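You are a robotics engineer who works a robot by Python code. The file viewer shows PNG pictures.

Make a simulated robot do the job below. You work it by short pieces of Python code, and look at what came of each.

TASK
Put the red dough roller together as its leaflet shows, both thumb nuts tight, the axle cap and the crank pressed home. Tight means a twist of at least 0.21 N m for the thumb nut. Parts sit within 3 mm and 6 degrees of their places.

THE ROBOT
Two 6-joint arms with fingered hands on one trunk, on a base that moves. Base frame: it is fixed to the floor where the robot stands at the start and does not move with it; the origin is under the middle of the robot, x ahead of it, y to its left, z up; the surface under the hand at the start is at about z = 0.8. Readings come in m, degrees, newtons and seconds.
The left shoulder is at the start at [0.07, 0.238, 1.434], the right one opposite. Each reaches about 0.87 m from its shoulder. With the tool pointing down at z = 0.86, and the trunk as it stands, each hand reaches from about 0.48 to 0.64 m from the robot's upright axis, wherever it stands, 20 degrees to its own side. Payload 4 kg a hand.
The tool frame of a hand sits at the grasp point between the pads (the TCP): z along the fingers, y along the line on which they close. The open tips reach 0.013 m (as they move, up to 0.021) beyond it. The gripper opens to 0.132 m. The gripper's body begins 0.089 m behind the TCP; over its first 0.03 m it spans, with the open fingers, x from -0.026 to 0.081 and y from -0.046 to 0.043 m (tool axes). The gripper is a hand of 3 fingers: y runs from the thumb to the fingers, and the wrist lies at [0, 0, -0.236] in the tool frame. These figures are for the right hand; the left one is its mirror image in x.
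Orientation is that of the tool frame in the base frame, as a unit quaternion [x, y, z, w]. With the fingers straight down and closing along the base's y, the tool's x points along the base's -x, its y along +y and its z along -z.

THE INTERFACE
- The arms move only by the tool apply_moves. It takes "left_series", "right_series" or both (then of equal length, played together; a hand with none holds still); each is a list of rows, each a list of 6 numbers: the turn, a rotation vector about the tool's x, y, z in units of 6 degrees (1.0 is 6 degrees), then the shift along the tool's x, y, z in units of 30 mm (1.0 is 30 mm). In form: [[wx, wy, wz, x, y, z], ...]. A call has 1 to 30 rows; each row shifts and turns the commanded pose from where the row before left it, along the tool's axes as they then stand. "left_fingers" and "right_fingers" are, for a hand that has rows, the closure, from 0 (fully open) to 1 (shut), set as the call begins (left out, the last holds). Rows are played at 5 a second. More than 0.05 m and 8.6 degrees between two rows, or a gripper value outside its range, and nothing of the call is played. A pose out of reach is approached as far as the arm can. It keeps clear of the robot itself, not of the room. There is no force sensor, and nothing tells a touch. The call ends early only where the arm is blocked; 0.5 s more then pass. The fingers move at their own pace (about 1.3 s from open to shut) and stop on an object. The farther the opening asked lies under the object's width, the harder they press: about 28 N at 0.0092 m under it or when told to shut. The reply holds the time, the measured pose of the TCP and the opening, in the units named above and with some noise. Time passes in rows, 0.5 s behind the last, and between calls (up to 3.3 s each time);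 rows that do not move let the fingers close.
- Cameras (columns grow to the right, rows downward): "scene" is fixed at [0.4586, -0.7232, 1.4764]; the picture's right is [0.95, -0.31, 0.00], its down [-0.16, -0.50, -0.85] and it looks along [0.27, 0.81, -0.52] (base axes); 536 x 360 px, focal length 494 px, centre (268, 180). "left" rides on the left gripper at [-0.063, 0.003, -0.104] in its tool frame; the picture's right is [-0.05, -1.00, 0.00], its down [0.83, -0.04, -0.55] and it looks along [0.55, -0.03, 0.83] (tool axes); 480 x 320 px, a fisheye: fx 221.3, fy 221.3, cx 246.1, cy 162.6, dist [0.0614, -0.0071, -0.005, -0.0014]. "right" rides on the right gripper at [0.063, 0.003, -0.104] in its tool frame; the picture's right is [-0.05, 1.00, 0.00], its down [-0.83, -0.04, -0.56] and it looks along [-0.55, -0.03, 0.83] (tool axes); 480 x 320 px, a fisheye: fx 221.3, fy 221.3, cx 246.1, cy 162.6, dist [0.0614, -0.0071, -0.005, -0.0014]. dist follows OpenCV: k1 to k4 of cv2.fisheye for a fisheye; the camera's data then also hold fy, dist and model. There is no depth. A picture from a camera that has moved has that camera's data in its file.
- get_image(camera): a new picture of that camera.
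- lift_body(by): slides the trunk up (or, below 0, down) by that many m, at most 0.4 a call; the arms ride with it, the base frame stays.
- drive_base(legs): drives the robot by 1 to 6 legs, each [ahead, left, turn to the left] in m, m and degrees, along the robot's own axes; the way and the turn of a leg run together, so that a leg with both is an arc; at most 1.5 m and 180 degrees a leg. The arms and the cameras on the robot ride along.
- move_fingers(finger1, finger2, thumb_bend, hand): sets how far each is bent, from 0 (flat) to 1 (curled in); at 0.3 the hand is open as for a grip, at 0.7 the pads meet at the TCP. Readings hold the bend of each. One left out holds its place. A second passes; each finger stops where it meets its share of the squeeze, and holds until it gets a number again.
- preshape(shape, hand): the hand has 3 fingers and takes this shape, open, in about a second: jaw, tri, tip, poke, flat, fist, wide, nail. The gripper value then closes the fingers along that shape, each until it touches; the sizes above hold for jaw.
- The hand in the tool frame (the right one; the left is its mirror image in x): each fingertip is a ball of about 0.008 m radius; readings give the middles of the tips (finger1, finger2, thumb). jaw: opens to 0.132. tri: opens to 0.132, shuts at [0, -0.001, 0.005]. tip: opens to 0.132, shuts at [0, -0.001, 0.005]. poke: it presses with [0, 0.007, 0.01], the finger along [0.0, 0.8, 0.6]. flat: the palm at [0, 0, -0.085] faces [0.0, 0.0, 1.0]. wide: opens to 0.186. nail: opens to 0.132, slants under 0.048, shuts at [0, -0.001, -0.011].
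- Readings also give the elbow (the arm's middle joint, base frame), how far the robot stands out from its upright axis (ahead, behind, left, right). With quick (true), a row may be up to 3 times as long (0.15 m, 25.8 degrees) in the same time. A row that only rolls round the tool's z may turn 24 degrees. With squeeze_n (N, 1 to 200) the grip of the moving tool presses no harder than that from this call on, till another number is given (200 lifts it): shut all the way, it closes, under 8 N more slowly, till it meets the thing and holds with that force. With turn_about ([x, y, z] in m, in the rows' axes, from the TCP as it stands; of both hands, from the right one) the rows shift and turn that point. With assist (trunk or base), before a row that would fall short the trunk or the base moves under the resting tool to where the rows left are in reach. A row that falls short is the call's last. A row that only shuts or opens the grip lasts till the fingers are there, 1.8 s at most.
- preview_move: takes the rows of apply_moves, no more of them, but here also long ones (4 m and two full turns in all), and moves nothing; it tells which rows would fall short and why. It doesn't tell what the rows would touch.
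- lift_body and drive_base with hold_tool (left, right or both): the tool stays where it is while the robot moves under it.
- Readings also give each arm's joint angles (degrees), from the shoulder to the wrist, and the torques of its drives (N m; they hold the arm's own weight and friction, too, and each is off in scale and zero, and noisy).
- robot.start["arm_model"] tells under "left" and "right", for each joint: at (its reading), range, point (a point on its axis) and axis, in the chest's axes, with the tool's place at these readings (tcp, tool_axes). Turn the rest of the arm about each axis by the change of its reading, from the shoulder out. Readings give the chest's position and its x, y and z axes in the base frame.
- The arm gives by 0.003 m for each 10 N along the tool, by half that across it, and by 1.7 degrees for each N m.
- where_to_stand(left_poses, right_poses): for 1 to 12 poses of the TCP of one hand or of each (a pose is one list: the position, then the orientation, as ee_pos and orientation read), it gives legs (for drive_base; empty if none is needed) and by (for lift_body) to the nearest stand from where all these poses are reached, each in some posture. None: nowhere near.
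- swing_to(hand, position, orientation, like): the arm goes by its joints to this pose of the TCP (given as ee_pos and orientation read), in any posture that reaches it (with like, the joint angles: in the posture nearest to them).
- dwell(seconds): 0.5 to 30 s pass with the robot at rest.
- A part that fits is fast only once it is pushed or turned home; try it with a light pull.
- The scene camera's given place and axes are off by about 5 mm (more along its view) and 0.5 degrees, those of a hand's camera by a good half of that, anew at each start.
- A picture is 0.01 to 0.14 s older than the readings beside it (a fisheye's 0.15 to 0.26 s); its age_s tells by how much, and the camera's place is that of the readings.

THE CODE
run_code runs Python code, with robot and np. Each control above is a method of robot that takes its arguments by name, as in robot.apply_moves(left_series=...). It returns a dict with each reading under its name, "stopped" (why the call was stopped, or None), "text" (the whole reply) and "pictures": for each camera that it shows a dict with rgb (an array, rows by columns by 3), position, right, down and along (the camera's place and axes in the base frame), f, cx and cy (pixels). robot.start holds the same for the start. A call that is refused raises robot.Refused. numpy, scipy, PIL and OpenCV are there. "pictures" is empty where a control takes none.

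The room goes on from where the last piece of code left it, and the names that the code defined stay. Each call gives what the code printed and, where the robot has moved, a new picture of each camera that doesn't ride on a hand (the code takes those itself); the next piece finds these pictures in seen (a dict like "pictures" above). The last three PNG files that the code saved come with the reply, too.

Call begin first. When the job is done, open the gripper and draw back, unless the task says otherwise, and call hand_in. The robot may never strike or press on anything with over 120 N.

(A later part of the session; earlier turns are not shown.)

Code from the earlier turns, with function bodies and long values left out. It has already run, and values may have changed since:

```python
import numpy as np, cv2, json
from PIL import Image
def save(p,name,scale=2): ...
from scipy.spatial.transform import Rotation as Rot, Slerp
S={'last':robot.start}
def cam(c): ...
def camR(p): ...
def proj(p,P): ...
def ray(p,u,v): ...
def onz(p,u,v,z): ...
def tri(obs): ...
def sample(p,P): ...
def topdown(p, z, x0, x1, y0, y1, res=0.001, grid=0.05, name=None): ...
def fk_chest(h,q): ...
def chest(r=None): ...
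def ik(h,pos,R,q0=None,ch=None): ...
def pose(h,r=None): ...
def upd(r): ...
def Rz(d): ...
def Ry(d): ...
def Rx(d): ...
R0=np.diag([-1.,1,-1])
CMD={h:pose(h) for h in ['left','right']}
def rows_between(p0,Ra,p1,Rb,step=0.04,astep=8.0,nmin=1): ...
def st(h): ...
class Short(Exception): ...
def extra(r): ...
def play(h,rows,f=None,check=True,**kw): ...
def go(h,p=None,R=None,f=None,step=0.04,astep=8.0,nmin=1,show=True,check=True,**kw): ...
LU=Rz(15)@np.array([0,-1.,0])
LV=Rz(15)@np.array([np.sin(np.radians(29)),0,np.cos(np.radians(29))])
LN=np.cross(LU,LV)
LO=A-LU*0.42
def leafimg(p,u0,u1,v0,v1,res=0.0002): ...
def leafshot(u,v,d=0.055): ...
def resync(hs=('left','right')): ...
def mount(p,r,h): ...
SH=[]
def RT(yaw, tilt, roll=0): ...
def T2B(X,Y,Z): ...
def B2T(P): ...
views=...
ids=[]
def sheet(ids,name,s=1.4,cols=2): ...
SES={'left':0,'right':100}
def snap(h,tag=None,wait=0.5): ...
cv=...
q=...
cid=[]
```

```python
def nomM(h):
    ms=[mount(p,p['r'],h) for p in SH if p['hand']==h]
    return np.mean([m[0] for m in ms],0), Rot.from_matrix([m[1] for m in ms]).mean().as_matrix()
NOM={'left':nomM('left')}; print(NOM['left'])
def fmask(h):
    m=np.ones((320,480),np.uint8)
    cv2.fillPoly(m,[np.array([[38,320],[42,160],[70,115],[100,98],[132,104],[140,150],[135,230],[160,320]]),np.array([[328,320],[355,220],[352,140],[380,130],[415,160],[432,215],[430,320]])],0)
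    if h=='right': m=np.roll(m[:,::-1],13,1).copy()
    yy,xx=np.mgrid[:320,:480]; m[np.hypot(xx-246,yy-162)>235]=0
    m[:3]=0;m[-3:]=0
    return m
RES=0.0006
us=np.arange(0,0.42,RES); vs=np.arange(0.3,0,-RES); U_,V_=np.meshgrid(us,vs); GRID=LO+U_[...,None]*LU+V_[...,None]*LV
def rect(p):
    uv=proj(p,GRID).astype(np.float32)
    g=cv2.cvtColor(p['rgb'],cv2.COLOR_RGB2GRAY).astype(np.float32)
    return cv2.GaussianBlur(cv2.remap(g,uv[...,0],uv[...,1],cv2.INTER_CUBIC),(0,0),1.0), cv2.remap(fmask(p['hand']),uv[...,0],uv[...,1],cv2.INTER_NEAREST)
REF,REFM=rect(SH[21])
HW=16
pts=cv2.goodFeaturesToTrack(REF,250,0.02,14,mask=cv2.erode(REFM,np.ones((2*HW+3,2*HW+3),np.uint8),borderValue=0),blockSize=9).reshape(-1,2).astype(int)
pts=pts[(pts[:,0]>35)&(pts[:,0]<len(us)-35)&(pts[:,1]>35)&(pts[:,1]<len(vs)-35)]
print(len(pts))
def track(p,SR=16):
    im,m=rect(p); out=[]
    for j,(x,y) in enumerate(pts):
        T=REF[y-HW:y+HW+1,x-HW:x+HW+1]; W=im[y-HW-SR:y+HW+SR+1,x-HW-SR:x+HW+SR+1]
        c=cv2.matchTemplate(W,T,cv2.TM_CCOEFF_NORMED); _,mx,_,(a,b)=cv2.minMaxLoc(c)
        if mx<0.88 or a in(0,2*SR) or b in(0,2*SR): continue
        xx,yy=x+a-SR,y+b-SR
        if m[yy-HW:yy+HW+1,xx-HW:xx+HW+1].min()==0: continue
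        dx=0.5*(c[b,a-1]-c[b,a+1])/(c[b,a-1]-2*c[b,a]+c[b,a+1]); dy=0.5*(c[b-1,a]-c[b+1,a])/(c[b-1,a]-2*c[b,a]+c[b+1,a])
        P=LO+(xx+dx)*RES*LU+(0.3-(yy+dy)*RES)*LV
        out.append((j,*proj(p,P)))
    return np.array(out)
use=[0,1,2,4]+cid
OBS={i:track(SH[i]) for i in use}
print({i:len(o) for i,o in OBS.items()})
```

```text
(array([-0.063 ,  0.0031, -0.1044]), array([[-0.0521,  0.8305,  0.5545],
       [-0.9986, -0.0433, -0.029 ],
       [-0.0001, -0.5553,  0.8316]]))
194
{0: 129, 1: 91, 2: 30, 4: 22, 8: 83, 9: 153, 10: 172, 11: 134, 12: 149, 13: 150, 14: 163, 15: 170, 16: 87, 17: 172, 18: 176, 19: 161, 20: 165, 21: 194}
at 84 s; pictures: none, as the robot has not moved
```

```python
from scipy.sparse import lil_matrix
def rv(v): return Rot.from_rotvec(v).as_matrix()
def lg(R): return Rot.from_matrix(R).as_rotvec()
def withpose(p,C,Rc):
    q=dict(p); q['position']=C; q['right'],q['down'],q['along']=Rc[:,0],Rc[:,1],Rc[:,2]; return q
def camtool(p):
    t,Rm=NOM[p['hand']]; R=camR(p)@Rm.T; R=Rot.from_matrix(R).as_matrix(); return p['position']-R@t,R
UV0=np.stack([pts[:,0]*RES,0.3-pts[:,1]*RES],1)
def BA(use,hands,wr=1.0,intr=False):
    n=len(use); m=len(pts); nh=len(hands); o0=6*nh+6+3*nh
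    def unpack(x):
        M={h:(NOM[h][0]+x[6*k:6*k+3]*1e-3, rv(x[6*k+3:6*k+6]*1e-3)@NOM[h][1]) for k,h in enumerate(hands)}
        L=x[6*nh:6*nh+6]; K=x[6*nh+6:o0].reshape(nh,3)
        uv=UV0+x[o0+6*n:].reshape(m,2)*1e-3; Rl=rv(L[3:]*1e-3)
        X=LO+L[:3]*1e-3+(uv[:,:1]*LU+uv[:,1:]*LV)@Rl.T
        T=[]
        for k,i in enumerate(use):
            P,R=camtool(SH[i]); d=x[o0+6*k:o0+6*k+6]; T.append((P+d[:3]*1e-3,rv(d[3:]*1e-3)@R))
        return M,X,T,K
    def f(x):
        M,X,T,K=unpack(x); r=[]
        for k,i in enumerate(use):
            p=SH[i]; h=p['hand']; P,R=T[k]; q=withpose(p,P+R@M[h][0],R@M[h][1]); o=OBS[i]
            kk=K[hands.index(h)]; q['f']=q['fy']=p['f']+kk[0]; q['cx']=p['cx']+kk[1]; q['cy']=p['cy']+kk[2]
            e=(proj(q,X[o[:,0].astype(int)])-o[:,1:]).ravel()/0.25
            e=np.sign(e)*np.sqrt(2*(np.sqrt(1+e*e)-1))
            Pr,Rr=pose(h,p['r']); Pc,Rc=camtool(p)
            r+= [e,(P-Pr)/0.001,lg(R@Rr.T)/0.0035,(P-Pc)/0.001,lg(R@Rc.T)/0.0035]
        r+=[x[:6*nh]/np.tile([3,3,3,6,6,6],nh),x[6*nh:6*nh+6]/30,x[6*nh+6:o0]/(2 if intr else 0.001),x[o0+6*n:]/3]
        return np.concatenate(r)
    N=o0+6*n+2*m; x=np.zeros(N)
    rows=len(f(x)); Sp=lil_matrix((rows,N),dtype=int); a=0
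    for k,i in enumerate(use):
        o=OBS[i]; L=2*len(o)+12; Sp[a:a+L,:o0]=1; Sp[a:a+L,o0+6*k:o0+6*k+6]=1
        for t,j in enumerate(o[:,0].astype(int)): Sp[a+2*t:a+2*t+2,o0+6*n+2*j:o0+6*n+2*j+2]=1
        a+=L
    for t in range(o0): Sp[a+t,t]=1
    for t in range(2*m): Sp[a+o0+t,o0+6*n+t]=1
    from scipy.optimize._numdiff import approx_derivative, group_columns
    Sp=Sp.tocsr(); g=group_columns(Sp)
    for it in range(25):
        r=f(x); J=approx_derivative(f,x,method='2-point',abs_step=1e-4,sparsity=(Sp,g)); H=(J.T@J).toarray()
        dx=-np.linalg.solve(H,J.T@r); s=1
        while s>0.01 and (f(x+s*dx)**2).sum()>(r**2).sum(): s/=2
        x=x+s*dx
        if np.abs(s*dx).max()<0.003: break
    sd=np.sqrt(np.diag(np.linalg.inv(H)))
    print('it',it,'rms',np.sqrt(np.mean(f(x)**2))); print('mount d',x[:6*nh],'sd',sd[:6*nh],'K',x[6*nh+6:o0])
    return unpack(x)
M,X,T,K=BA(use,['left'],intr=True)
M,X,T,K=BA(use,['left'])
def report(use,T):
    E=[]
    for i,(P,R) in zip(use,T):
        p=SH[i]; row=[]
        for (Pa,Ra) in [p['cmd'],pose(p['hand'],p['r']),camtool(p)]:
            row+=list((P-Pa)*1000)+list(np.degrees(lg(R@Ra.T)))
        E.append(row); print(i,np.round(row,1))
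    print('mean',np.round(np.mean(E,0),2)); print('sd',np.round(np.std(E,0),2))
report(use,T)
```

```text
it 17 rms 0.45088283266406065
mount d [ 4.7402 -0.7322  5.3847 -4.9477  3.4222 -4.3833] sd [0.3202 0.247  0.6911 1.0339 1.1465 1.6056] K [ 0.8434 -0.513   0.102 ]
it 17 rms 0.45347070808191925
mount d [ 5.3177 -0.9798  6.2069 -3.7118  2.7747 -5.3157] sd [0.2613 0.2274 0.6097 0.7529 0.687  1.554 ] K [ 0. -0. -0.]
0 [-1.   1.  -2.   0.1  0.3 -0.1  0.  -1.1 -1.5  0.   0.1 -0.1 -0.5 -0.7  0.5 -0.1  0.1 -0.1]
1 [ 1.1  1.3 -0.9  0.1  0.3 -0.1  0.5  1.7 -0.1  0.   0.1 -0.  -1.3  0.3 -0.9 -0.1  0.1  0.1]
2 [ 0.1  1.6 -2.  -0.   0.2  0.1 -0.9  1.3  0.6  0.   0.1  0.2 -1.5  1.9 -0.4  0.1 -0.   0.2]
4 [-0.6 -0.3 -0.8  0.2  0.2  0.1 -0.2 -0.4 -0.5 -0.1  0.1  0.  -0.9 -0.1  0.3  0.1  0.1 -0.1]
8 [-1.5  0.6 -1.3  0.2  0.4  0.1 -2.2  1.6 -1.4  0.   0.2  0.2  0.3  2.4  0.1  0.   0.1 -0. ]
9 [-1.4  1.1 -2.   0.1 -0.   0.1 -0.6  0.1 -0.2  0.   0.   0.1  0.2  0.1  0.2 -0.  -0.1 -0. ]
10 [-0.  -0.7 -2.1 -0.1  0.2  0.2 -0.5 -1.5  0.5  0.  -0.1 -0.   0.7 -1.   0.3  0.1 -0.1  0. ]
11 [-0.6  0.5 -1.7  0.2  0.2  0.2  0.6 -0.8 -0.7  0.1 -0.  -0.  -0.4  1.2  0.1 -0.  -0.  -0. ]
12 [ 0.4 -0.2 -2.6  0.2  0.2 -0.  -0.2 -0.4 -0.4  0.  -0.  -0.   1.2 -0.2  0.4 -0.  -0.   0. ]
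13 [ 1.2 -1.7 -2.1  0.2 -0.   0.2  0.2 -0.8  0.6 -0.   0.   0.1  0.2  0.1  0.5 -0.1  0.1  0.1]
14 [ 0.3  1.1 -1.6 -0.2  0.2  0.2  0.2 -1.  -0.1  0.1 -0.   0.  -0.1 -0.2  0.3 -0.1 -0.1 -0. ]
15 [ 0.8  0.5 -1.4 -0.   0.3 -0.1  0.5 -1.   0.   0.   0.  -0.1 -0.1  0.6  1.   0.  -0.  -0.1]
16 [-0.2 -0.1 -2.7 -0.1  0.2 -0.1  0.6 -1.   0.   0.1 -0.1  0.   0.8  0.6  0.7 -0.  -0.  -0.1]
17 [-0.4  0.7 -1.7  0.1 -0.   0.1 -0.6 -1.  -0.1 -0.  -0.2  0.1  0.1 -0.6  0.3  0.  -0.  -0. ]
18 [-1.7  1.8 -1.8  0.   0.1  0.2 -0.1  0.3 -0.3  0.1  0.1 -0.   1.   1.3  1.1  0.  -0.   0.1]
19 [-0.5  0.  -1.1  0.2  0.1  0.1  0.1  0.4 -0.3 -0.  -0.  -0.1  0.2  0.2 -0.3 -0.1 -0.  -0. ]
20 [-1.1  0.3 -1.1  0.2  0.2 -0.1  1.6 -1.9 -0.3 -0.  -0.1 -0.1  1.1  0.1 -1.1 -0.  -0.1 -0. ]
21 [-0.5  0.1 -1.   0.   0.1  0.2 -1.2 -0.3  0.6 -0.  -0.   0.1  0.9 -0.1  0.3 -0.1 -0.   0. ]
mean [-0.31  0.42 -1.65  0.07  0.17  0.08 -0.12 -0.32 -0.19  0.02  0.01  0.01  0.12  0.32  0.2  -0.01 -0.   -0.01]
sd [0.83 0.84 0.55 0.12 0.11 0.12 0.81 1.   0.58 0.05 0.1  0.09 0.78 0.86 0.54 0.07 0.05 0.07]
at 84 s; pictures: none, as the robot has not moved
```

```python
MNT={'left':M['left']}
LX=X.copy()  # leaflet points
for i,(P,R) in zip(use,T): SH[i]['tool']=(P,R)
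CMD['left']=(CMD['left'][0]+np.array([-0.3,0.4,-1.65])*1e-3, rv(np.radians([0.07,0.17,0.08]))@CMD['left'][1])
NS={'left':10,'right':0}
RAW={}
def fuse(p,usecmd=True):
    h=p['hand']; raw=RAW.setdefault(p['id'],dict(p))
    Pr,Rr=pose(h,p['r']); Pc,Rc=camtool(raw)
    P=(Pr+Pc)/2; R=Rot.from_matrix([Rr,Rc,Rc]).mean().as_matrix()
    p['meas']=(P,R)
    if usecmd and np.linalg.norm(P-p['cmd'][0])<0.004: P=0.62*P+0.38*p['cmd'][0]
    return P,R
def settool(p,P,R):
    RAW.setdefault(p['id'],dict(p))
    t,Rm=MNT.get(p['hand'],NOM.get(p['hand'])); Rc=R@Rm
    p['tool']=(P,R); p['position']=P+R@t; p['right'],p['down'],p['along']=Rc[:,0],Rc[:,1],Rc[:,2]
for p in SH:
    if 'tool' in p: settool(p,*p['tool'])
    else: settool(p,*fuse(p,False))
def snap(h,tag=None,wait=0.5,free=True):
    if wait: upd(robot.dwell(seconds=wait))
    p=cam(h); p['hand']=h; p['r']={k:v for k,v in S['last'].items() if k not in('pictures','text')}; p['tag']=tag; SH.append(p); p['id']=len(SH)-1
    p['cmd']=CMD[h]; p['ses']=SES[h]
    if h not in NOM: NOM[h]=nomM(h)
    P,R=fuse(p,free and NS[h]>1); settool(p,P,R)
    if free:
        moved=np.linalg.norm(S.get('lastsnap'+h,np.zeros(3))-CMD[h][0])>0.001; S['lastsnap'+h]=CMD[h][0]
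        if moved:
            g=max(1/(NS[h]+1.5),0.12); NS[h]+=1; Pm,Rm=p['meas']; Pc,Rc=CMD[h]
            CMD[h]=(Pc+g*(Pm-Pc), rv(g*lg(Rm@Rc.T))@Rc); S['lastsnap'+h]=CMD[h][0]
    return p
def resync(hs=('left','right')):
    for h in hs: CMD[h]=pose(h); NS[h]=0; SES[h]+=1
ZV={}
def zoom(p,P,half=0.04,px=440,up=None,lines=(),pts3=(),label=None,gain=1.0,aspect=1.0,gamma=1.0,ticks=True):
    P=np.array(P,float); a=P-p['position']; d=np.linalg.norm(a); a/=d
    if up is None: up=np.array([0,0,1.]) if abs(a[2])<0.85 else T2B(1,0,0)
    r=np.cross(a,up); r/=np.linalg.norm(r); dn=np.cross(a,r)
    W=int(px*aspect); f=px/2/(half/d)
    v=dict(position=p['position'],right=r,down=dn,along=a,f=f,cx=W/2,cy=px/2)
    xx,yy=np.meshgrid((np.arange(W)-W/2)/f,(np.arange(px)-px/2)/f)
    im=sample(p,p['position']+a+xx[...,None]*r+yy[...,None]*dn)
    if gain!=1 or gamma!=1: im=np.clip(255*(im/255.*gain)**gamma,0,255).astype(np.uint8)
    im=np.ascontiguousarray(im)
    for L in lines:
        col=(0,255,0)
        if isinstance(L,tuple): L,col=L
        uv=np.clip(proj(v,np.array(L)),-5000,5000); ov=im.copy(); cv2.polylines(ov,[np.round(uv*16).astype(np.int32)],False,col,1,cv2.LINE_AA,4); im=cv2.addWeighted(ov,0.7,im,0.3,0)
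    for Q in pts3:
        u,w=proj(v,Q); cv2.drawMarker(im,(int(round(u)),int(round(w))),(0,255,255),cv2.MARKER_CROSS,8,1)
    cv2.putText(im,str(p.get('id','s') if label is None else label),(4,16),0,0.55,(255,255,0),1)
    v['rgb']=im; return v
def tile(vs,name,cols=3):
    ims=[v['rgb'] for v in vs]; H,W=ims[0].shape[:2]
    while len(ims)%cols: ims.append(np.zeros_like(ims[0]))
    Image.fromarray(np.vstack([np.hstack(ims[i:i+cols]) for i in range(0,len(ims),cols)])).save(name)
    ZV[name[0]]=(vs,cols,H,W)
def px(n,u,v):
    vs,cols,H,W=ZV[n]; c=int(u//W); r=int(v//H); return (vs[r*cols+c],u-c*W,v-r*H)
def tt(*obs):
    X,e=tri([px(*o) for o in obs]); print('T',np.round(B2T(X),4),e); return B2T(X)
def topT(p,z,x0,x1,y0,y1,res=0.0005,grid=0.02,gamma=1.0):
    xs=np.arange(x1,x0,-res); ys=np.arange(y1,y0,-res)
    Xg,Yg=np.meshgrid(xs,ys,indexing='ij')
    im=sample(p,np.stack([Xg,Yg,np.full_like(Xg,z)],-1)@Rz(15).T).copy()
    if gamma!=1: im=(255*(im/255.)**gamma).astype(np.uint8)
    ov=im.copy()
    gxs=np.arange(np.ceil(x0/grid)*grid,x1,grid); gys=np.arange(np.ceil(y0/grid)*grid,y1,grid)
    for gx in gxs: r=int(round((x1-gx)/res)); cv2.line(ov,(0,r),(im.shape[1],r),(0,255,255),1)
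    for gy in gys: c=int(round((y1-gy)/res)); cv2.line(ov,(c,0),(c,im.shape[0]),(0,255,255),1)
    im=cv2.addWeighted(ov,.25,im,.75,0)
    for gx in gxs: cv2.putText(im,'%g'%round(gx*1000),(2,int(round((x1-gx)/res))-2),0,0.4,(255,255,0),1)
    for gy in gys: cv2.putText(im,'%g'%round(gy*1000),(int(round((y1-gy)/res))+2,12),0,0.4,(255,255,0),1)
    return {'rgb':im}
tile([topT(SH[7],0.82,0.44,0.8,0.02,0.56,0.0004,gamma=0.7)],'a.png',1);tile([topT(SH[5],0.82,0.44,0.8,0.02,0.56,0.0004,gamma=0.7)],'b.png',1)
```

```text
at 84 s; pictures: a.png, b.png
```

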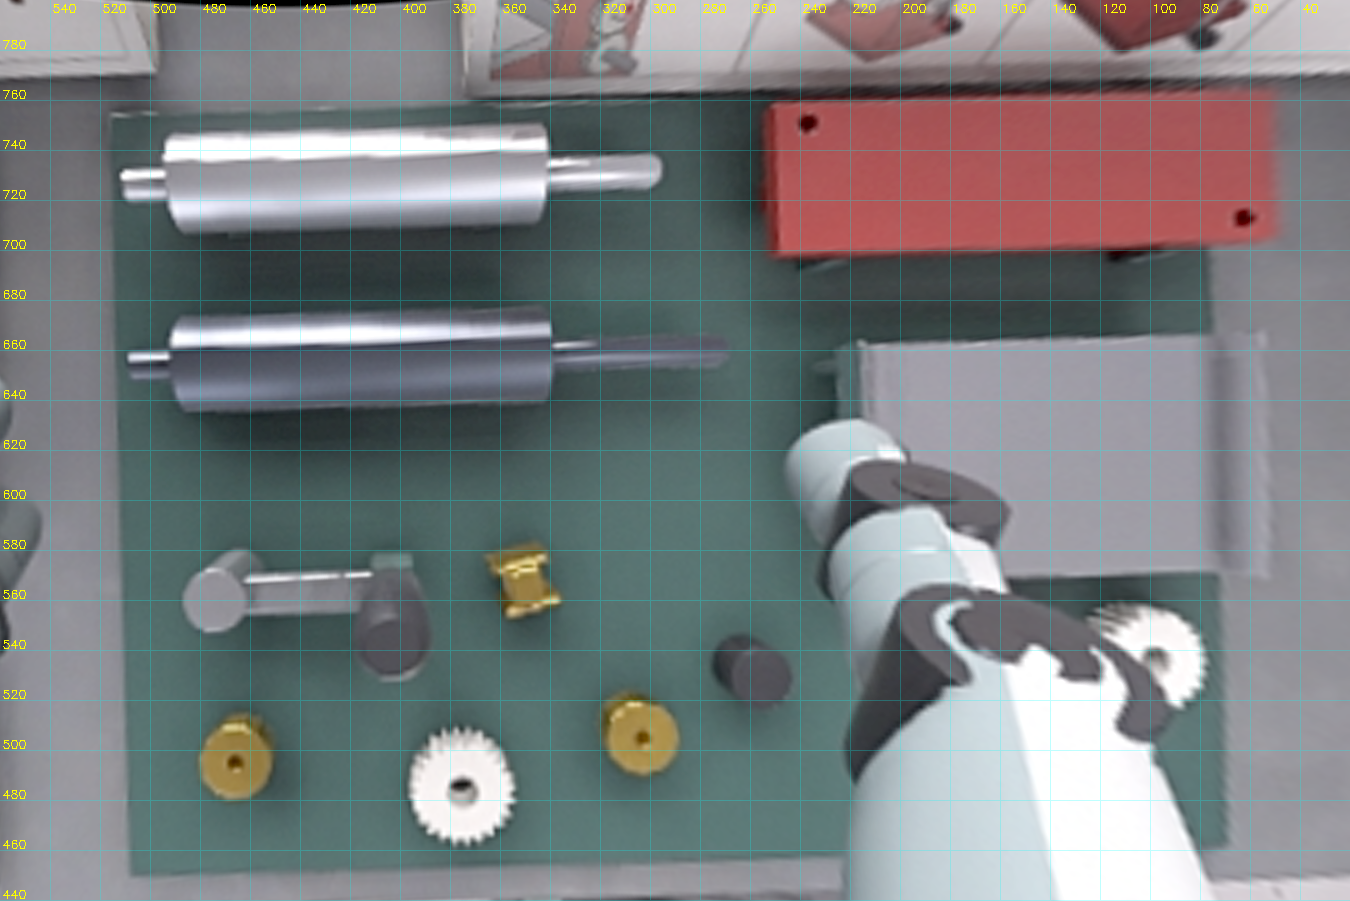

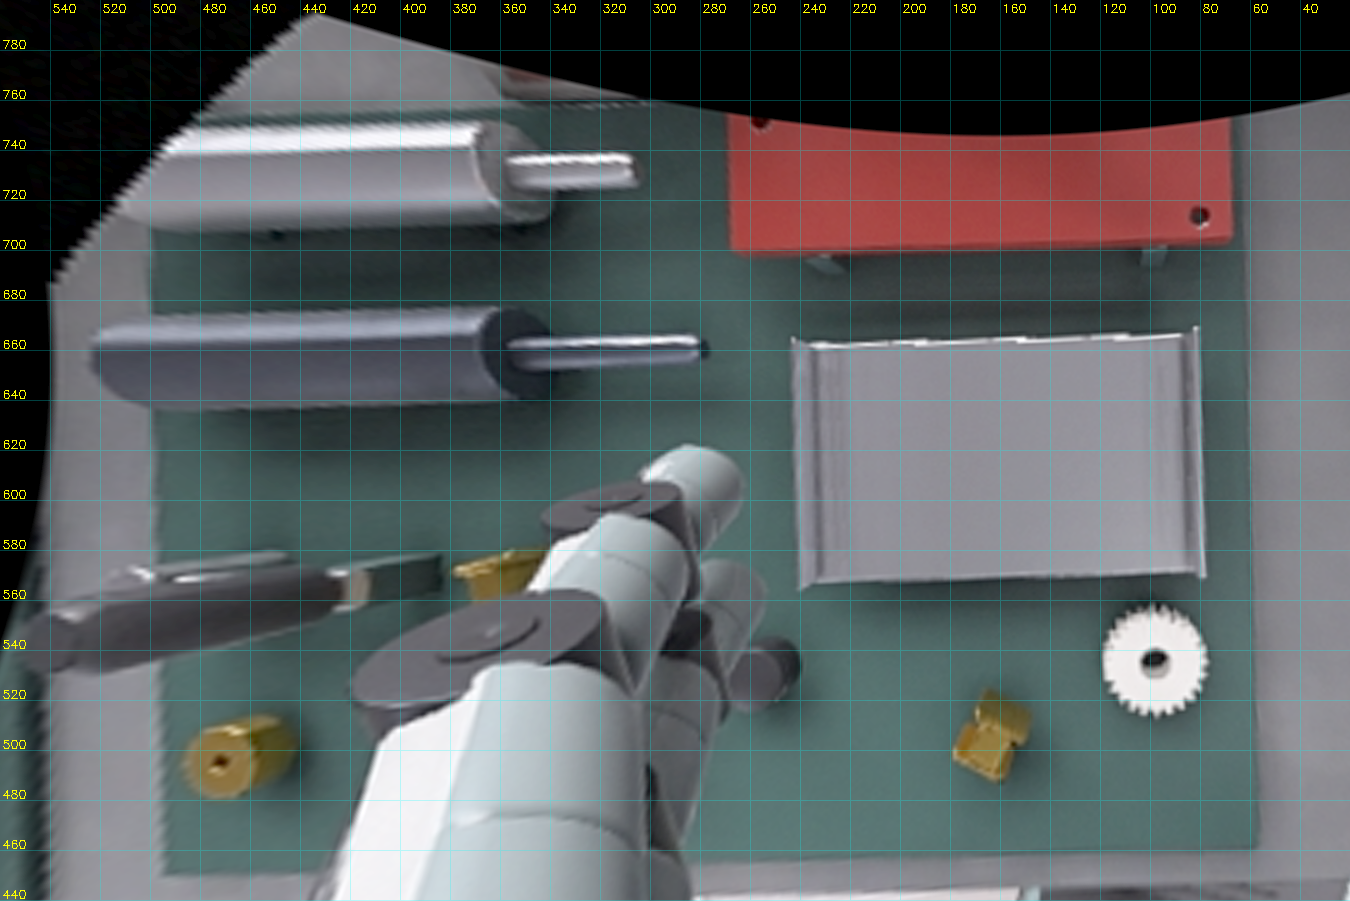

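```python
go('left',T2B(0.60,0.22,1.0),RT(15,15,180))
go('left',T2B(0.58,0.25,1.0),RT(15,5,90))
go('left',T2B(0.50,0.25,0.98),RT(15,10,0)); a=snap('left')
go('left',T2B(0.47,0.10,0.96),RT(15,15,0)); b=snap('left')
tile([zoom(a,[0.1,0,0.25],0.45,640,up=[1,0,0]),zoom(b,[0.1,0,0.25],0.45,640,up=[1,0,0])],'a.png',2)
vs=[zoom(SH[i],T2B(*P),0.03,330,gamma=0.7) for P,ii in [((0.57,0.355,0.815),(1,3,4,6)),((0.508,0.16,0.815),(4,5,6,a['id'])),((0.535,0.10,0.815),(5,a['id'],b['id'],7))] for i in ii]
tile(vs,'b.png',4)
```

```text
left t=85.1 pos [0.5229 0.3667 0.9999] err mm [ 0.3 -1.1 -0.1] rot err [ 0.22 -0.04  0.09] w 0.1319 q [17.7, 26.8, 0.0, 109.0, 24.3, -110.4, -67.9]
Traceback (most recent call last):
  File "code20", line 3, in <module>
    go('left',T2B(0.58,0.25,1.0),RT(15,5,90))
    ~~^^^^^^^^^^^^^^^^^^^^^^^^^^^^^^^^^^^^^^^
  File "code6", line 25, in go
    r=play(h,rows[i:i+30],f,check,**kw)
  File "code6", line 10, in play
    raise Short('PREVIEW: '+pv['text'])
Short: PREVIEW: left hand would fall short: row 8 (row 8: joint 5 at its end (1 is at the shoulder); short by 0.002 m and 4.0 degrees; the last pose is in reach with the trunk moved by -0.05 m; with assist the robot looks for a place from which the rows are in reach)
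left fingertips at the last pose, as now bent (base frame): [[0.57, 0.399, 1.001], [0.564, 0.422, 1.001], [0.424, 0.372, 0.989]]
at 85 s; pictures: scene
```

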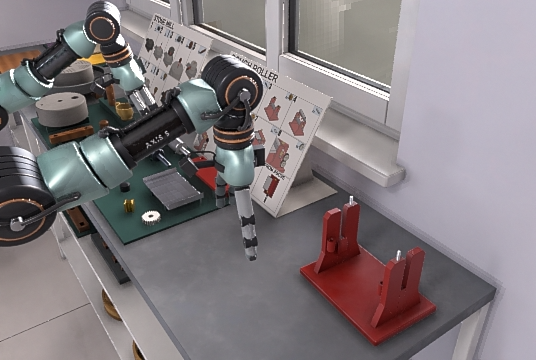

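```python
ch0=(np.zeros(3),np.eye(3))
for dz in [-0.6,-0.5,-0.4,-0.3,-0.2]:
    print('tcp below chest',dz)
    for y in [0.0,0.1,0.2,0.3,0.4,0.5]:
        s=''
        for x in np.arange(0.35,0.76,0.025):
            best=None
            for q0 in ([30,10,0,80,5,-100,90],[5,60,0,100,55,-90,90]):
                q,e=ik('left',[x,y,dz],R0,q0,ch0)
                if e<0.5: best=q;break
            s+=(' %4d'%best[5]) if best is not None else '    .'
        print('%.1f'%y,s)
print('   ',''.join(' %4d'%(x*1000) for x in np.arange(0.35,0.76,0.025)))
```

```text
tcp below chest -0.6
0.0     .    .    .    .    .    .    .  -67    .    .    .    .    .    .    .    .    .
0.1     .  -82  -83  -83  -82  -81  -79  -77  -72    .    .    .    .    .    .    .    .
0.2   -86  -87  -87  -86  -85  -84  -82  -80  -76  -70    .    .    .    .    .    .    .
0.3   -86  -86  -86  -86  -85  -84  -82  -79  -76  -69    .    .    .    .    .    .    .
0.4   -79  -81  -81  -81  -81  -80  -78  -75  -70    .    .    .    .    .    .    .    .
0.5   -72  -74  -75  -75  -75  -73  -69    .    .    .    .    .    .    .    .    .    .
tcp below chest -0.5
0.0     .    .    .    .    .    .    .    .    .    .    .    .    .    .    .    .    .
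0.1     .    .    .    .    .  -98  -97  -96  -93  -90  -86  -78    .    .    .    .    .
0.2  -104 -105 -105 -104 -103 -102 -101  -99  -97  -94  -90  -84    .    .    .    .    .
0.3  -102 -103 -103 -103 -103 -102 -100  -98  -96  -93  -89  -83    .    .    .    .    .
0.4   -90  -93  -95  -96  -97  -97  -96  -94  -92  -89  -84    .    .    .    .    .    .
0.5   -77  -82  -86  -88  -89  -90  -89  -88  -84  -78    .    .    .    .    .    .    .
tcp below chest -0.4
0.0     .    .    .    .    .    .    .    .    .    .    .  -90    .    .    .    .    .
0.1     .    .    .    .    .    .    . -111 -109 -107 -104  -99  -93    .    .    .    .
0.2     .    .    .    .    .    .    .    . -113 -110 -107 -103  -97  -88    .    .    .
0.3     .    .    .    .    .    .    .    . -112 -110 -106 -102  -97  -87    .    .    .
0.4   -90  -99 -105 -108 -110 -111 -111 -110 -108 -105 -102  -97  -90    .    .    .    .
0.5     .  -77  -89  -96 -100 -102 -103 -103 -101  -98  -93    .    .    .    .    .    .
tcp below chest -0.3
0.0     .    .    .    .    .    .    .    .    .    .    .    .  -97    .    .    .    .
0.1     .    .    .    .    .    .    .    .    .    .    . -113 -108 -100    .    .    .
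0.2     .    .    .    .    .    .    .    .    .    .    .    . -112 -105  -91    .    .
0.3     .    .    .    .    .    .    .    .    .    .    .    . -111 -104    .    .    .
0.4     .  -98 -112    .    .    .    .    .    .    .    . -112 -106  -96    .    .    .
0.5     .    .    . -102 -110 -114    .    . -114 -112 -108 -102    .    .    .    .    .
tcp below chest -0.2
0.0     .    .    .    .    .    .    .    .    .    .    .    . -107    .    .    .    .
0.1     .    .    .    .    .    .    .    .    .    .    .    .    . -110    .    .    .
0.2     .    .    .    .    .    .    .    .    .    .    .    .    .    . -104    .    .
0.3     .    .    .    .    .    .    .    .    .    .    .    .    . -114 -101    .    .
0.4     . -109    .    .    .    .    .    .    .    .    .    .    . -107    .    .    .
0.5     .    .    .    .    .    .    .    .    .    .    . -112    .    .    .    .    .
      350  375  400  425  450  475  500  525  550  575  600  625  650  675  700  725  750
at 85 s; pictures: none, as the robot has not moved
```

```python
go('left',T2B(0.60,0.22,0.96),RT(15,15,90))
go('left',T2B(0.53,0.22,0.93),RT(15,15,0)); a=snap('left')
go('left',T2B(0.55,0.10,0.92),RT(15,15,0)); b=snap('left')
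tile([zoom(a,[0.1,0,0.25],0.45,640,up=[1,0,0]),zoom(pl0 if False else SH[3],[0.1,0,0.25],0.45,640,up=[1,0,0])],'a.png',2)
vs=[zoom(SH[i],T2B(*P),0.03,330,gamma=0.7) for P,ii in [((0.57,0.355,0.815),(1,3,4,6)),((0.508,0.16,0.815),(4,5,b['id'],a['id'])),((0.535,0.10,0.815),(5,a['id'],b['id'],1))] for i in ii]
tile(vs,'b.png',4)
```

```text
left t=88.1 pos [0.5228 0.3679 0.9599] err mm [ 0.2  0.1 -0.1] rot err [ 0.25  0.04 -0.14] w 0.1319 q [14.4, 25.2, 0.0, 105.5, 21.8, -104.3, 20.1]
left t=91.1 pos [0.4572 0.3507 0.9305] err mm [2.2 1.  0.5] rot err [ 0.11  0.06 -0.03] w 0.1319 q [0.1, 28.4, 0.0, 117.5, 23.9, -100.7, 116.6]
left t=92.9 pos [0.5043 0.2377 0.9194] err mm [-1.1 -1.2 -0.6] rot err [ 0.11  0.06 -0.03] w 0.1319 q [9.1, -4.0, 0.0, 109.3, -8.1, -103.6, 102.1]
at 93 s; pictures: scene, a.png, b.png
```

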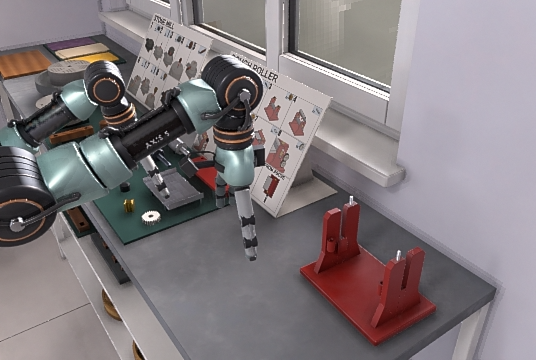

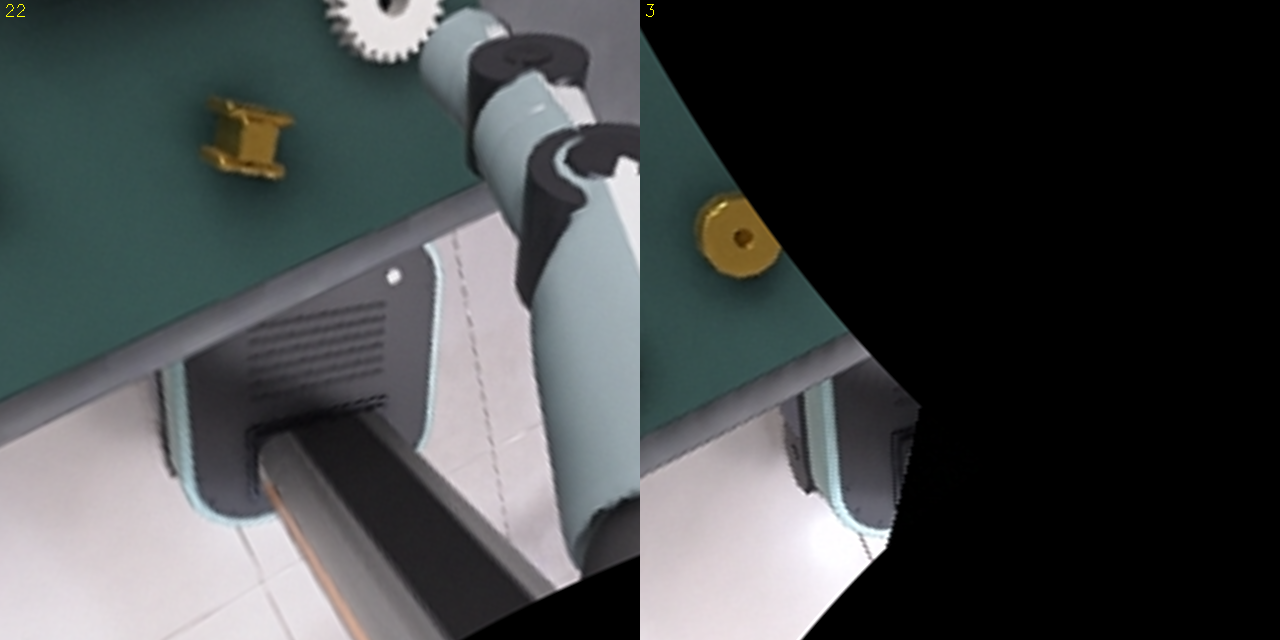

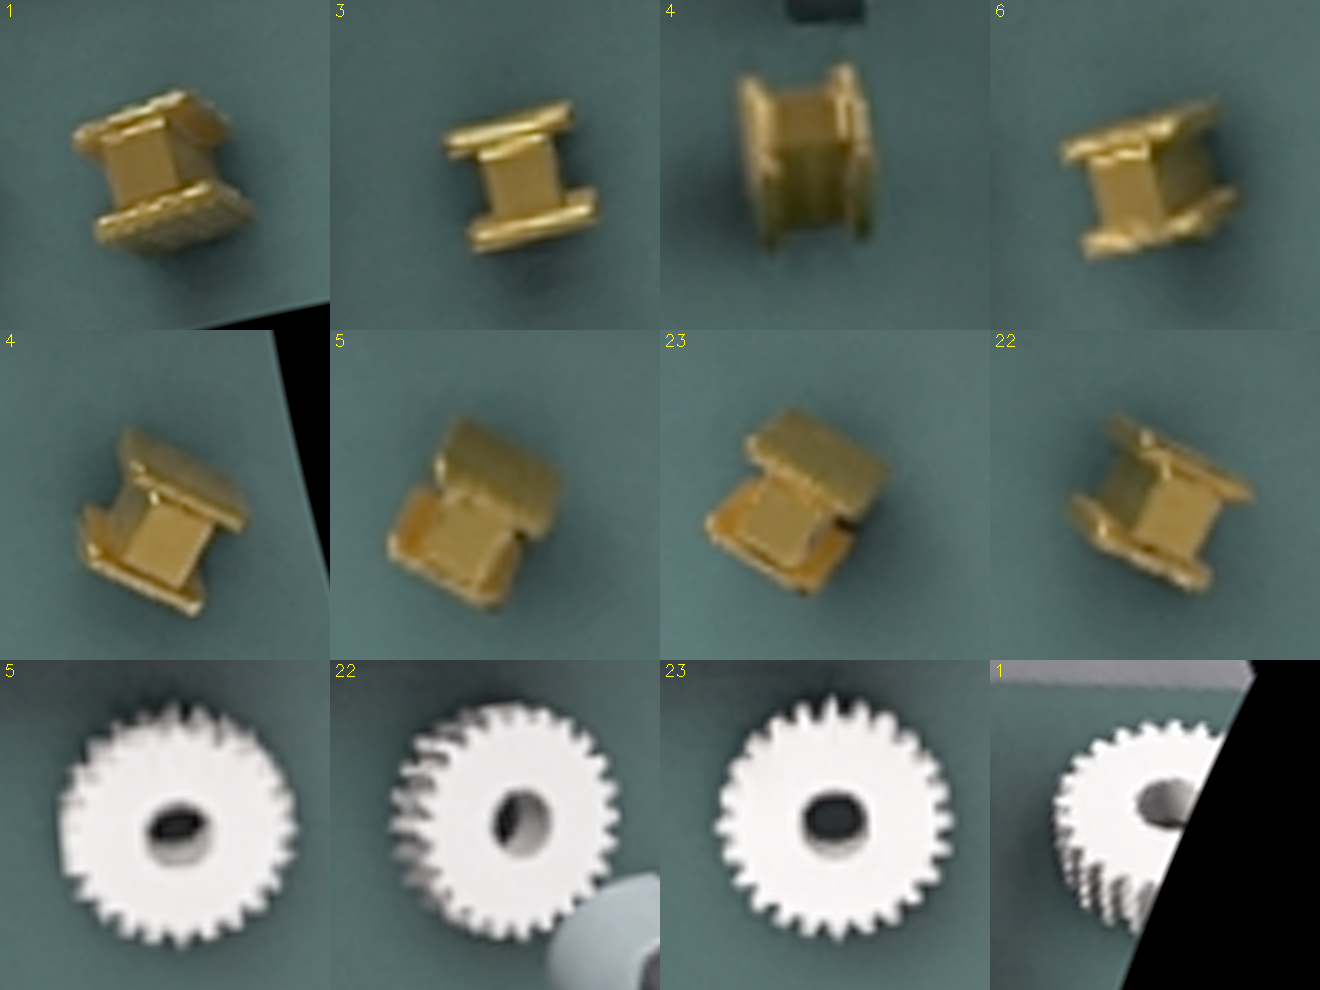

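```python
p00=dict(position=np.array([0.4872,0.4015,1.2002])+0.008*np.array([-0.5568,-0.0292,-0.8302]),right=np.array([0.0515,-0.9987,0.0006]),down=np.array([-0.8291,-0.0425,0.5574]),along=np.array([-0.5568,-0.0292,-0.8302]),f=221.3,fy=221.3,cx=246.1,cy=162.6,dist=SH[0]['dist'],model='fisheye')
Xw,e=tri([(p00,877/2.5,291/2.5),px('a',394,276)]);print(Xw,e)
for uv in [(800,240),(750,245),(905,270),(695,380),(740,437),(885,232)]:
    print(uv,onz(p00,uv[0]/2.5,uv[1]/2.5,Xw[2]-0.01),onz(p00,uv[0]/2.5,uv[1]/2.5,0.08))
print(robot.where_to_stand(right_poses=[list(T2B(0.80,-0.34,0.90))+list(Rot.from_matrix(RT(15,0,0)).as_quat()),list(T2B(0.80,-0.34,1.02))+list(Rot.from_matrix(RT(15,0,0)).as_quat())]))
```

```text
[ 0.111  -0.1709  0.1616] [array([-0.1,  0.2]), array([ 0.1, -0.4])]
(800, 240) [0.199  0.0199 0.1516] [ 0.1795 -0.0063  0.08  ]
(750, 245) [0.1786 0.1202 0.1516] [0.1577 0.1009 0.08  ]
(905, 270) [ 0.1627 -0.2298  0.1516] [ 0.1407 -0.2731  0.08  ]
(695, 380) [-0.1366  0.1921  0.1516] [-0.1791  0.1777  0.08  ]
(740, 437) [-0.2886  0.062   0.1516] [-0.3416  0.0387  0.08  ]
(885, 232) [ 0.238  -0.1602  0.1516] [ 0.2211 -0.1988  0.08  ]
{'stopped': None, 'text': 'legs: [[0.15, -0.225, 0.0], [0.0, 0.0, 60.0]]\nby: -0.1', 'legs': [[0.15, -0.225, 0.0], [0.0, 0.0, 60.0]], 'by': -0.1, 'pictures': {}}
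at 93 s; pictures: scene
```

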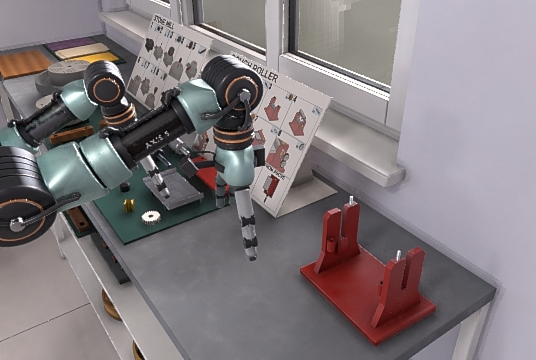

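```python
def base():
    x,y,a=S['last']['robot x, y, heading']; return np.array([x,y,0.]),a
def chestpose(h,x,y,dz,tilt,roll=0,yaw=0):
    b,a=base(); cz=S['last']['chest position'][2]
    return b+Rz(a)@np.array([x,y,0])+np.array([0,0,cz+dz]), RT(a+yaw,tilt,roll)
def drive(X,Y,head=16.0,**kw):
    b,a=base(); d=Rz(-a)@(T2B(X,Y,0)-b); legs=[]
    if abs(head-a)>0.7:
        legs.append([0,0,float(head-a)]); d=Rz(-head)@(T2B(X,Y,0)-b)
    legs.append([float(d[0]),float(d[1]),0])
    r=upd(robot.drive_base(legs=legs,**kw)); print(extra(r)); resync(); b,a=base(); print('base T',B2T(b),a,'stands',r['stands out'],'t',r['time'])
    return r
def lift(z,**kw):
    by=z-S['last']['chest position'][2]
    r=upd(robot.lift_body(by=float(by),**kw)); print(extra(r),r['chest position']); resync(); return r
resync(['right'])
for h,s in (('left',1),('right',-1)):
    P,R=chestpose(h,0.56,0.33*s,-0.24,40); print(ik(h,P,R))
go('left',T2B(0.60,0.14,1.02),RT(15,35,0))
go('left',*chestpose('left',0.56,0.33,-0.24,40))
go('right',[0.62,-0.12,1.09],RT(0,20,0))
go('right',*chestpose('right',0.56,-0.33,-0.24,40))
```

```text
(array([ 15.5822,  30.9108,   0.    , 123.1575,  28.0916, -94.6126, 106.3461]), np.float64(1.0676207748555558e-13))
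(array([ 15.093 ,  33.4765,   0.    , 123.0123,  29.9686, -93.4115, -72.4446]), np.float64(7.581666035098383e-12))
left t=94.7 pos [0.5439 0.2886 1.0186] err mm [ 0.6 -1.9 -1.4] rot err [-0.17  0.12  0.01] w 0.1319 q [9.9, 5.1, 0.0, 121.7, -3.8, -97.7, 104.0]
left t=95.8 pos [0.561  0.3262 1.0972] err mm [0.7 0.4 0.6] rot err [-0.07 -0.13 -0.05] w 0.1319 q [15.2, 31.8, 0.0, 123.9, 28.8, -94.5, 107.0]
Traceback (most recent call last):
  File "code24", line 22, in <module>
    go('right',[0.62,-0.12,1.09],RT(0,20,0))
    ~~^^^^^^^^^^^^^^^^^^^^^^^^^^^^^^^^^^^^^^
  File "code6", line 25, in go
    r=play(h,rows[i:i+30],f,check,**kw)
  File "code6", line 10, in play
    raise Short('PREVIEW: '+pv['text'])
Short: PREVIEW: right hand would fall short: row 1, 2, 3 (row 1: the arm would meet the robot's body; short by 0.029 m and 6.0 degrees; no clear posture reaches the last pose from here; it does with the base -0.071 m ahead and 0.071 to the left; it does with the tool turned by [14.0, 0.0, 5.0] degrees about the base axes; with assist the robot looks for a place from which the rows are in reach)
right fingertips at the last pose, as now bent (base frame): [[0.61, -0.046, 1.082], [0.632, -0.046, 1.091], [0.621, -0.195, 1.087]]
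at 96 s; pictures: scene
```

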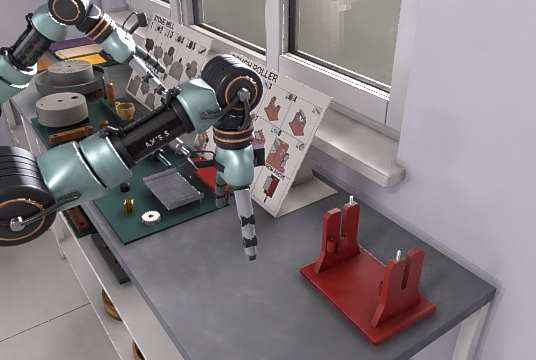

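```python
go('right',[0.60,-0.24,1.02],RT(0,10,0))
go('right',*chestpose('right',0.56,-0.33,-0.24,40))
drive(0.12,0.36,16)
```

```text
['right hand out of reach, approached as far as the arm can: row 4 (row 4: joint 5 at its end (1 is at the shoulder); short by 0.037 m and 2.0 degrees)']
right t=97.6 pos [ 0.606  -0.2016  1.0142] err mm [0. 0. 0.] rot err [0. 0. 0.] w 0.1318 q [38.1, -5.2, 0.0, 84.8, -4.7, -115.2, -89.3]
Traceback (most recent call last):
  File "code25", line 2, in <module>
    go('right',[0.60,-0.24,1.02],RT(0,10,0))
    ~~^^^^^^^^^^^^^^^^^^^^^^^^^^^^^^^^^^^^^^
  File "code6", line 25, in go
    r=play(h,rows[i:i+30],f,check,**kw)
  File "code6", line 16, in play
    CMD[h]=pose(h); print(ex); st(h); raise Short(str(r['stopped'])+str(ex))
                                      ^^^^^^^^^^^^^^^^^^^^^^^^^^^^^^^^^^^^^^
Short: None['right hand out of reach, approached as far as the arm can: row 4 (row 4: joint 5 at its end (1 is at the shoulder); short by 0.037 m and 2.0 degrees)']
at 98 s; pictures: scene
```

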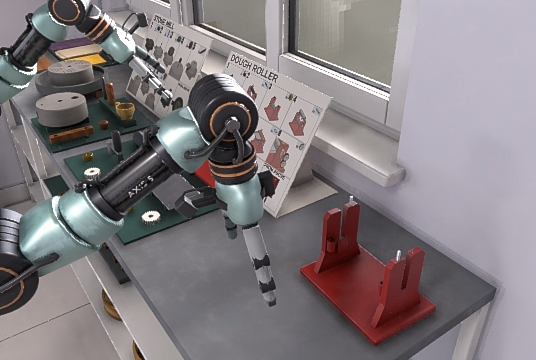

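```python
go('right',CMD['right'][0]+[0.02,0,0],RT(0,22,0))
go('right',*chestpose('right',0.56,-0.33,-0.24,40))
drive(0.12,0.36,16)
```

```text
right t=98.5 pos [ 0.6241 -0.2021  1.0146] err mm [-1.9 -0.5  0.4] rot err [-0.36 -0.15  0.05] w 0.1318 q [30.7, -6.2, 0.0, 94.4, -6.6, -102.9, -90.7]
right t=100.0 pos [ 0.556  -0.3367  1.0938] err mm [-3.1 -2.5 -2.1] rot err [-0.18  0.01 -0.09] w 0.1318 q [13.6, 35.9, 0.0, 124.1, 31.4, -92.1, -70.7]
[]
base T [0.1185 0.3713 0.    ] 16.2 stands [0.586, 0.268, 0.48, 0.5] t 103.9
at 104 s; pictures: scene
```

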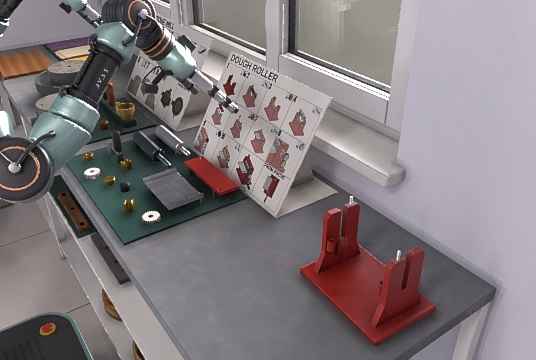

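```python
cvr=[(T2B(0.68,0.14,1.02),RT(15,27,0)),(T2B(0.72,0.14,1.0),RT(15,50,-70)),(T2B(0.72,0.17,0.99),RT(15,40,-45)),(T2B(0.72,0.10,0.99),RT(40,35,0)),(T2B(0.73,0.17,0.97),RT(15,50,0)),(T2B(0.72,0.17,0.95),RT(15,5,0)),(T2B(0.73,0.17,1.0),RT(15,30,0)),(T2B(0.73,0.17,1.0),RT(15,40,45)),(T2B(0.73,0.20,1.0),RT(25,40,90)),(T2B(0.73,0.15,1.0),RT(15,55,90)),
(T2B(0.73,0.13,1.0),RT(15,55,135)),(T2B(0.74,0.15,1.02),RT(15,75,180)),(T2B(0.73,0.10,1.0),RT(25,70,180)),(T2B(0.72,0.08,0.99),RT(25,50,180)),(T2B(0.73,0.16,1.0),RT(15,60,225))]
q=None
for P,R in cvr:
    q,e=ik('right',P,R,q); print(q,round(e,2), 'dist to leaflet',round((P-LO)@LN,3))
cidr=[]
for P,R in cvr:
    go('right',P,R,show=False); cidr.append(snap('right')['id'])
sheet(cidr,'a.png',0.7,4)
```

```text
[  17.1391    0.0445    0.      115.1711   -0.6611 -105.3288  -88.8863] 0.0 dist to leaflet 0.184
[   4.3921   -0.207     0.      115.5235   -1.3562  -69.9385 -158.7685] 0.0 dist to leaflet 0.14
[  10.7256   -7.3283    0.      111.0499   -7.42    -81.6055 -136.4188] 0.0 dist to leaflet 0.135
[  15.4072   21.0671    0.      104.0998   33.3546  -84.8885 -105.6852] 0.0 dist to leaflet 0.135
[  4.1147  -7.1935   0.     109.6473  -6.842  -63.6179 -91.2199] 0.0 dist to leaflet 0.116
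[  33.6884   -3.7459    0.       79.5447   -3.6175 -108.2693  -87.892 ] 0.0 dist to leaflet 0.115
[ 20.5484  -6.0754   0.     104.1588  -6.7621 -94.6297 -90.3052] 0.0 dist to leaflet 0.131
[ 13.1579  -7.0444   0.     109.8353  -7.2913 -82.8435 -46.1889] 0.0 dist to leaflet 0.131
[ 13.5134  -7.7994   0.     109.254   -1.5536 -83.2165  -9.8328] 0.0 dist to leaflet 0.131
[  2.7932  -2.7974   0.     114.1097  -3.309  -61.8835   0.1607] 0.0 dist to leaflet 0.131
[  2.7057   2.427    0.     114.2195   0.3179 -61.9613  47.5828] 0.0 dist to leaflet 0.131
[ -4.3542  -2.8171   0.     111.5736  -3.6225 -32.2064  90.649 ] 0.0 dist to leaflet 0.132
[ -5.4704  18.8353   0.     110.3588  22.5206 -33.8582  86.6717] 0.0 dist to leaflet 0.131
[  2.642   23.2129   0.     111.9823  24.6844 -62.7482  90.6742] 0.0 dist to leaflet 0.135
[ -0.195   -5.5217   0.     113.9848  -4.9773 -53.6917 133.8562] 0.0 dist to leaflet 0.131
at 133 s; pictures: scene, a.png
```

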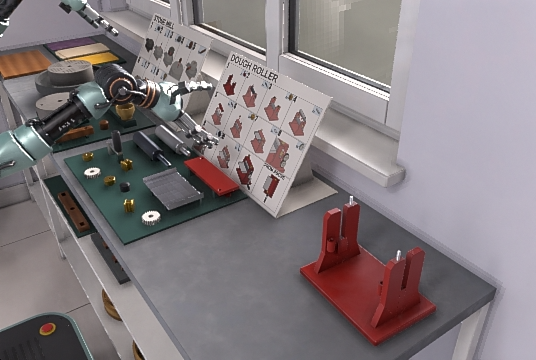

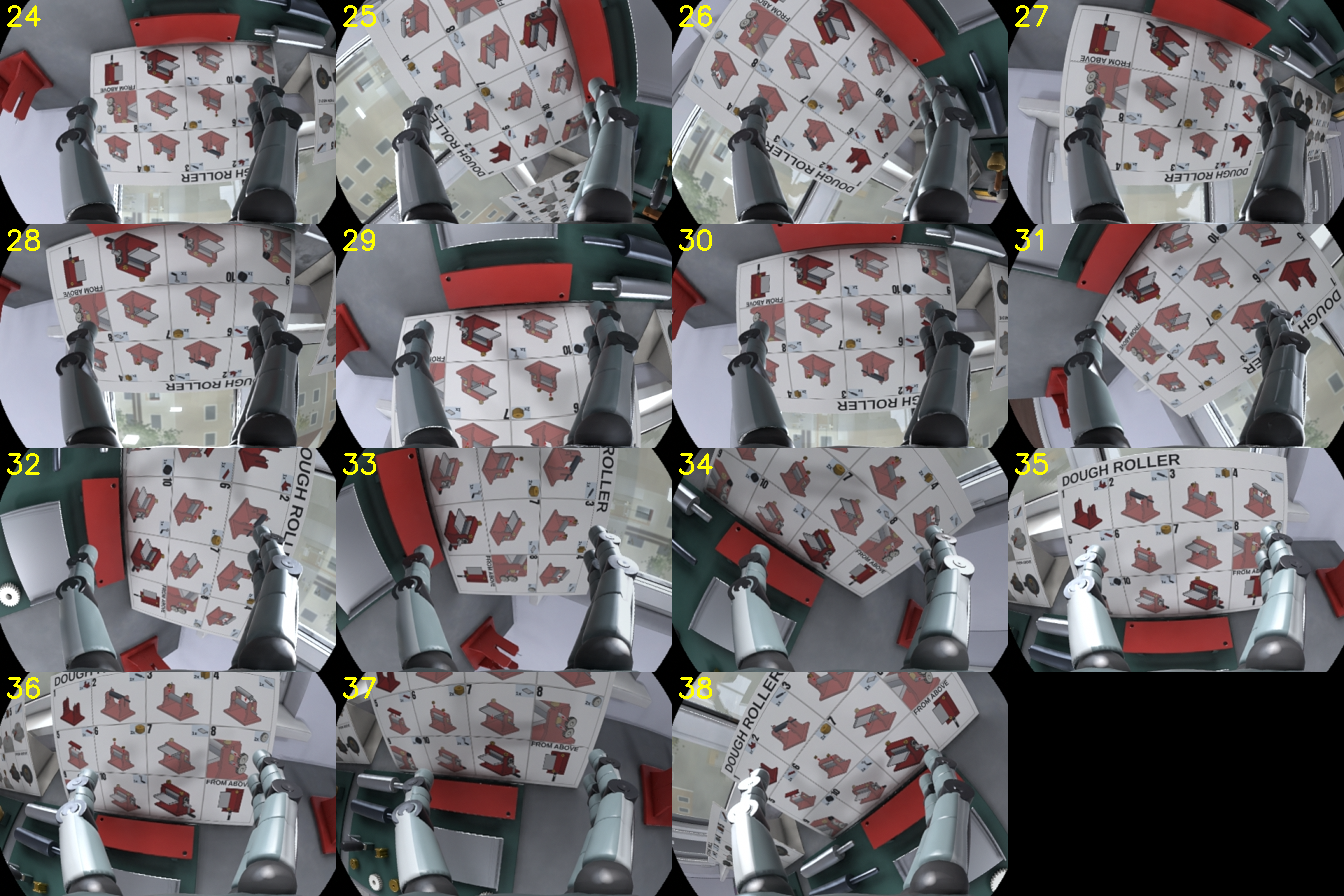

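```python
ms=[mount(RAW[i],SH[i]['r'],'right') for i in cidr]
print(np.mean([m[0] for m in ms],0), Rot.from_matrix([m[1] for m in ms]).mean().as_matrix())
Mx=np.diag([-1.,1,1]); Rm_=Mx@NOM['left'][1]@np.diag([-1.,1,1]); print(Rm_)
NOM['left']=(np.array([-0.063,0.003,-0.104])*0+NOM['left'][0],NOM['left'][1])
NOM['right']=(Mx@NOM['left'][0],Rot.from_matrix([m[1] for m in ms]).mean().as_matrix())
_camtool=camtool
def camtool(p):
    p=RAW.get(p.get('id'),p)
    t,Rm=NOM[p['hand']]; R=camR(p)@Rm.T; R=Rot.from_matrix(R).as_matrix(); return p['position']-R@t,R
for i in cidr: OBS[i]=track(SH[i])
print({i:len(OBS[i]) for i in cidr})
M2,X2,T2,K2=BA(cidr,['right'])
report(cidr,T2)
print('leaflet shift',(X2-LX).mean(0)*1000,(X2-LX).std(0)*1000)
```

```text
[ 0.0627  0.0033 -0.1045] [[-0.0522 -0.8303 -0.5549]
 [ 0.9986 -0.0434 -0.0289]
 [-0.0001 -0.5557  0.8314]]
[[-0.0521 -0.8305 -0.5545]
 [ 0.9986 -0.0433 -0.029 ]
 [ 0.0001 -0.5553  0.8316]]
{24: 166, 25: 176, 26: 167, 27: 185, 28: 170, 29: 93, 30: 167, 31: 123, 32: 108, 33: 88, 34: 94, 35: 168, 36: 127, 37: 74, 38: 149}
it 12 rms 0.47956990419871276
mount d [-0.8882  0.175  -0.8306  1.3221 -3.3706 -0.318 ] sd [0.2886 0.2478 0.7764 0.8323 0.7221 2.4127] K [ 0. -0. -0.]
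24 [-1.4  0.8  0.6  0.1  0.  -0.1 -1.7 -0.1  0.6 -0.   0.2  0.  -0.4 -0.6  0.9  0.   0.   0.1]
25 [-1.8 -0.1 -1.   0.3  0.2  0.2  0.3  1.1  0.3 -0.   0.   0.1 -0.   0.4  0.1 -0.  -0.1  0. ]
26 [-1.6  0.1 -0.3 -0.4 -0.  -0.2 -1.5  0.9  0.9  0.   0.  -0.  -0.3 -0.9  0.9  0.   0.  -0. ]
27 [-0.8 -0.7 -0.1  0.2 -0.1  0.2 -0.1  0.3 -0.3 -0.  -0.1  0.   0.8 -1.  -0.  -0.  -0.   0. ]
28 [-0.4  0.  -1.9  0.  -0.   0.1  0.8 -0.9 -0.7 -0.  -0.   0.   0.3 -0.8 -2.2 -0.  -0.  -0. ]
29 [-1.4 -0.1 -1.2 -0.1 -0.1 -0.1 -0.5 -0.4 -0.3  0.  -0.1 -0.1  0.3 -0.  -0.6 -0.  -0.1  0. ]
30 [-0.5  0.6 -0.2  0.   0.  -0.   1.1  1.1 -0.2  0.1  0.   0.   1.7  0.2 -0.1  0.   0.  -0. ]
31 [-0.4 -0.6  0.5 -0.   0.2  0.1  0.8  0.8  0.3 -0.1 -0.  -0.  -0.6  0.3  0.9 -0.   0.   0.1]
32 [-1.1  0.7  0.3  0.1  0.1  0.1 -0.5  0.8 -0.3 -0.1 -0.   0.  -0.8  1.3 -0.8  0.   0.  -0.1]
33 [-1.3 -0.8  0.4 -0.2  0.2 -0.2 -0.7 -0.3 -0.   0.1 -0.1 -0.   0.2 -0.   0.4 -0.   0.  -0. ]
34 [-1.4 -0.7  0.6 -0.2  0.  -0.1 -0.5  0.2  0.3  0.1  0.1  0.1 -0.  -0.   0.1 -0.   0.1 -0.1]
35 [ 0.3 -0.1  0.7  0.1 -0.2  0.   1.5  1.6 -0.4  0.   0.1 -0.   1.1 -0.5  0.3  0.  -0.1 -0.1]
36 [-0.8 -1.9 -0.5  0.2 -0.  -0.4  0.1 -0.9  0.1  0.  -0.1 -0.   0.5 -1.3 -0.3  0.  -0.  -0.1]
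37 [ 0.2 -1.7  0.2  0.1 -0.   0.  -0.7 -1.5  0.1  0.  -0.1  0.  -0.6 -0.6  0.1  0.  -0.   0. ]
38 [-1.   0.1  0.9  0.2  0.1  0.1 -1.4  1.1 -0.7  0.1  0.   0.1  0.8  0.1  0.7 -0.   0.1 -0. ]
mean [-0.9  -0.3  -0.07  0.03  0.02 -0.02 -0.19  0.24 -0.02  0.02 -0.01  0.02  0.2  -0.24  0.03 -0.01  0.01 -0.01]
sd [0.61 0.76 0.78 0.17 0.11 0.16 0.92 0.88 0.44 0.06 0.08 0.05 0.68 0.65 0.77 0.02 0.06 0.05]
leaflet shift [-0.5181  1.7275  0.5054] [0.3406 0.5411 0.3723]
at 133 s; pictures: none, as the robot has not moved
```

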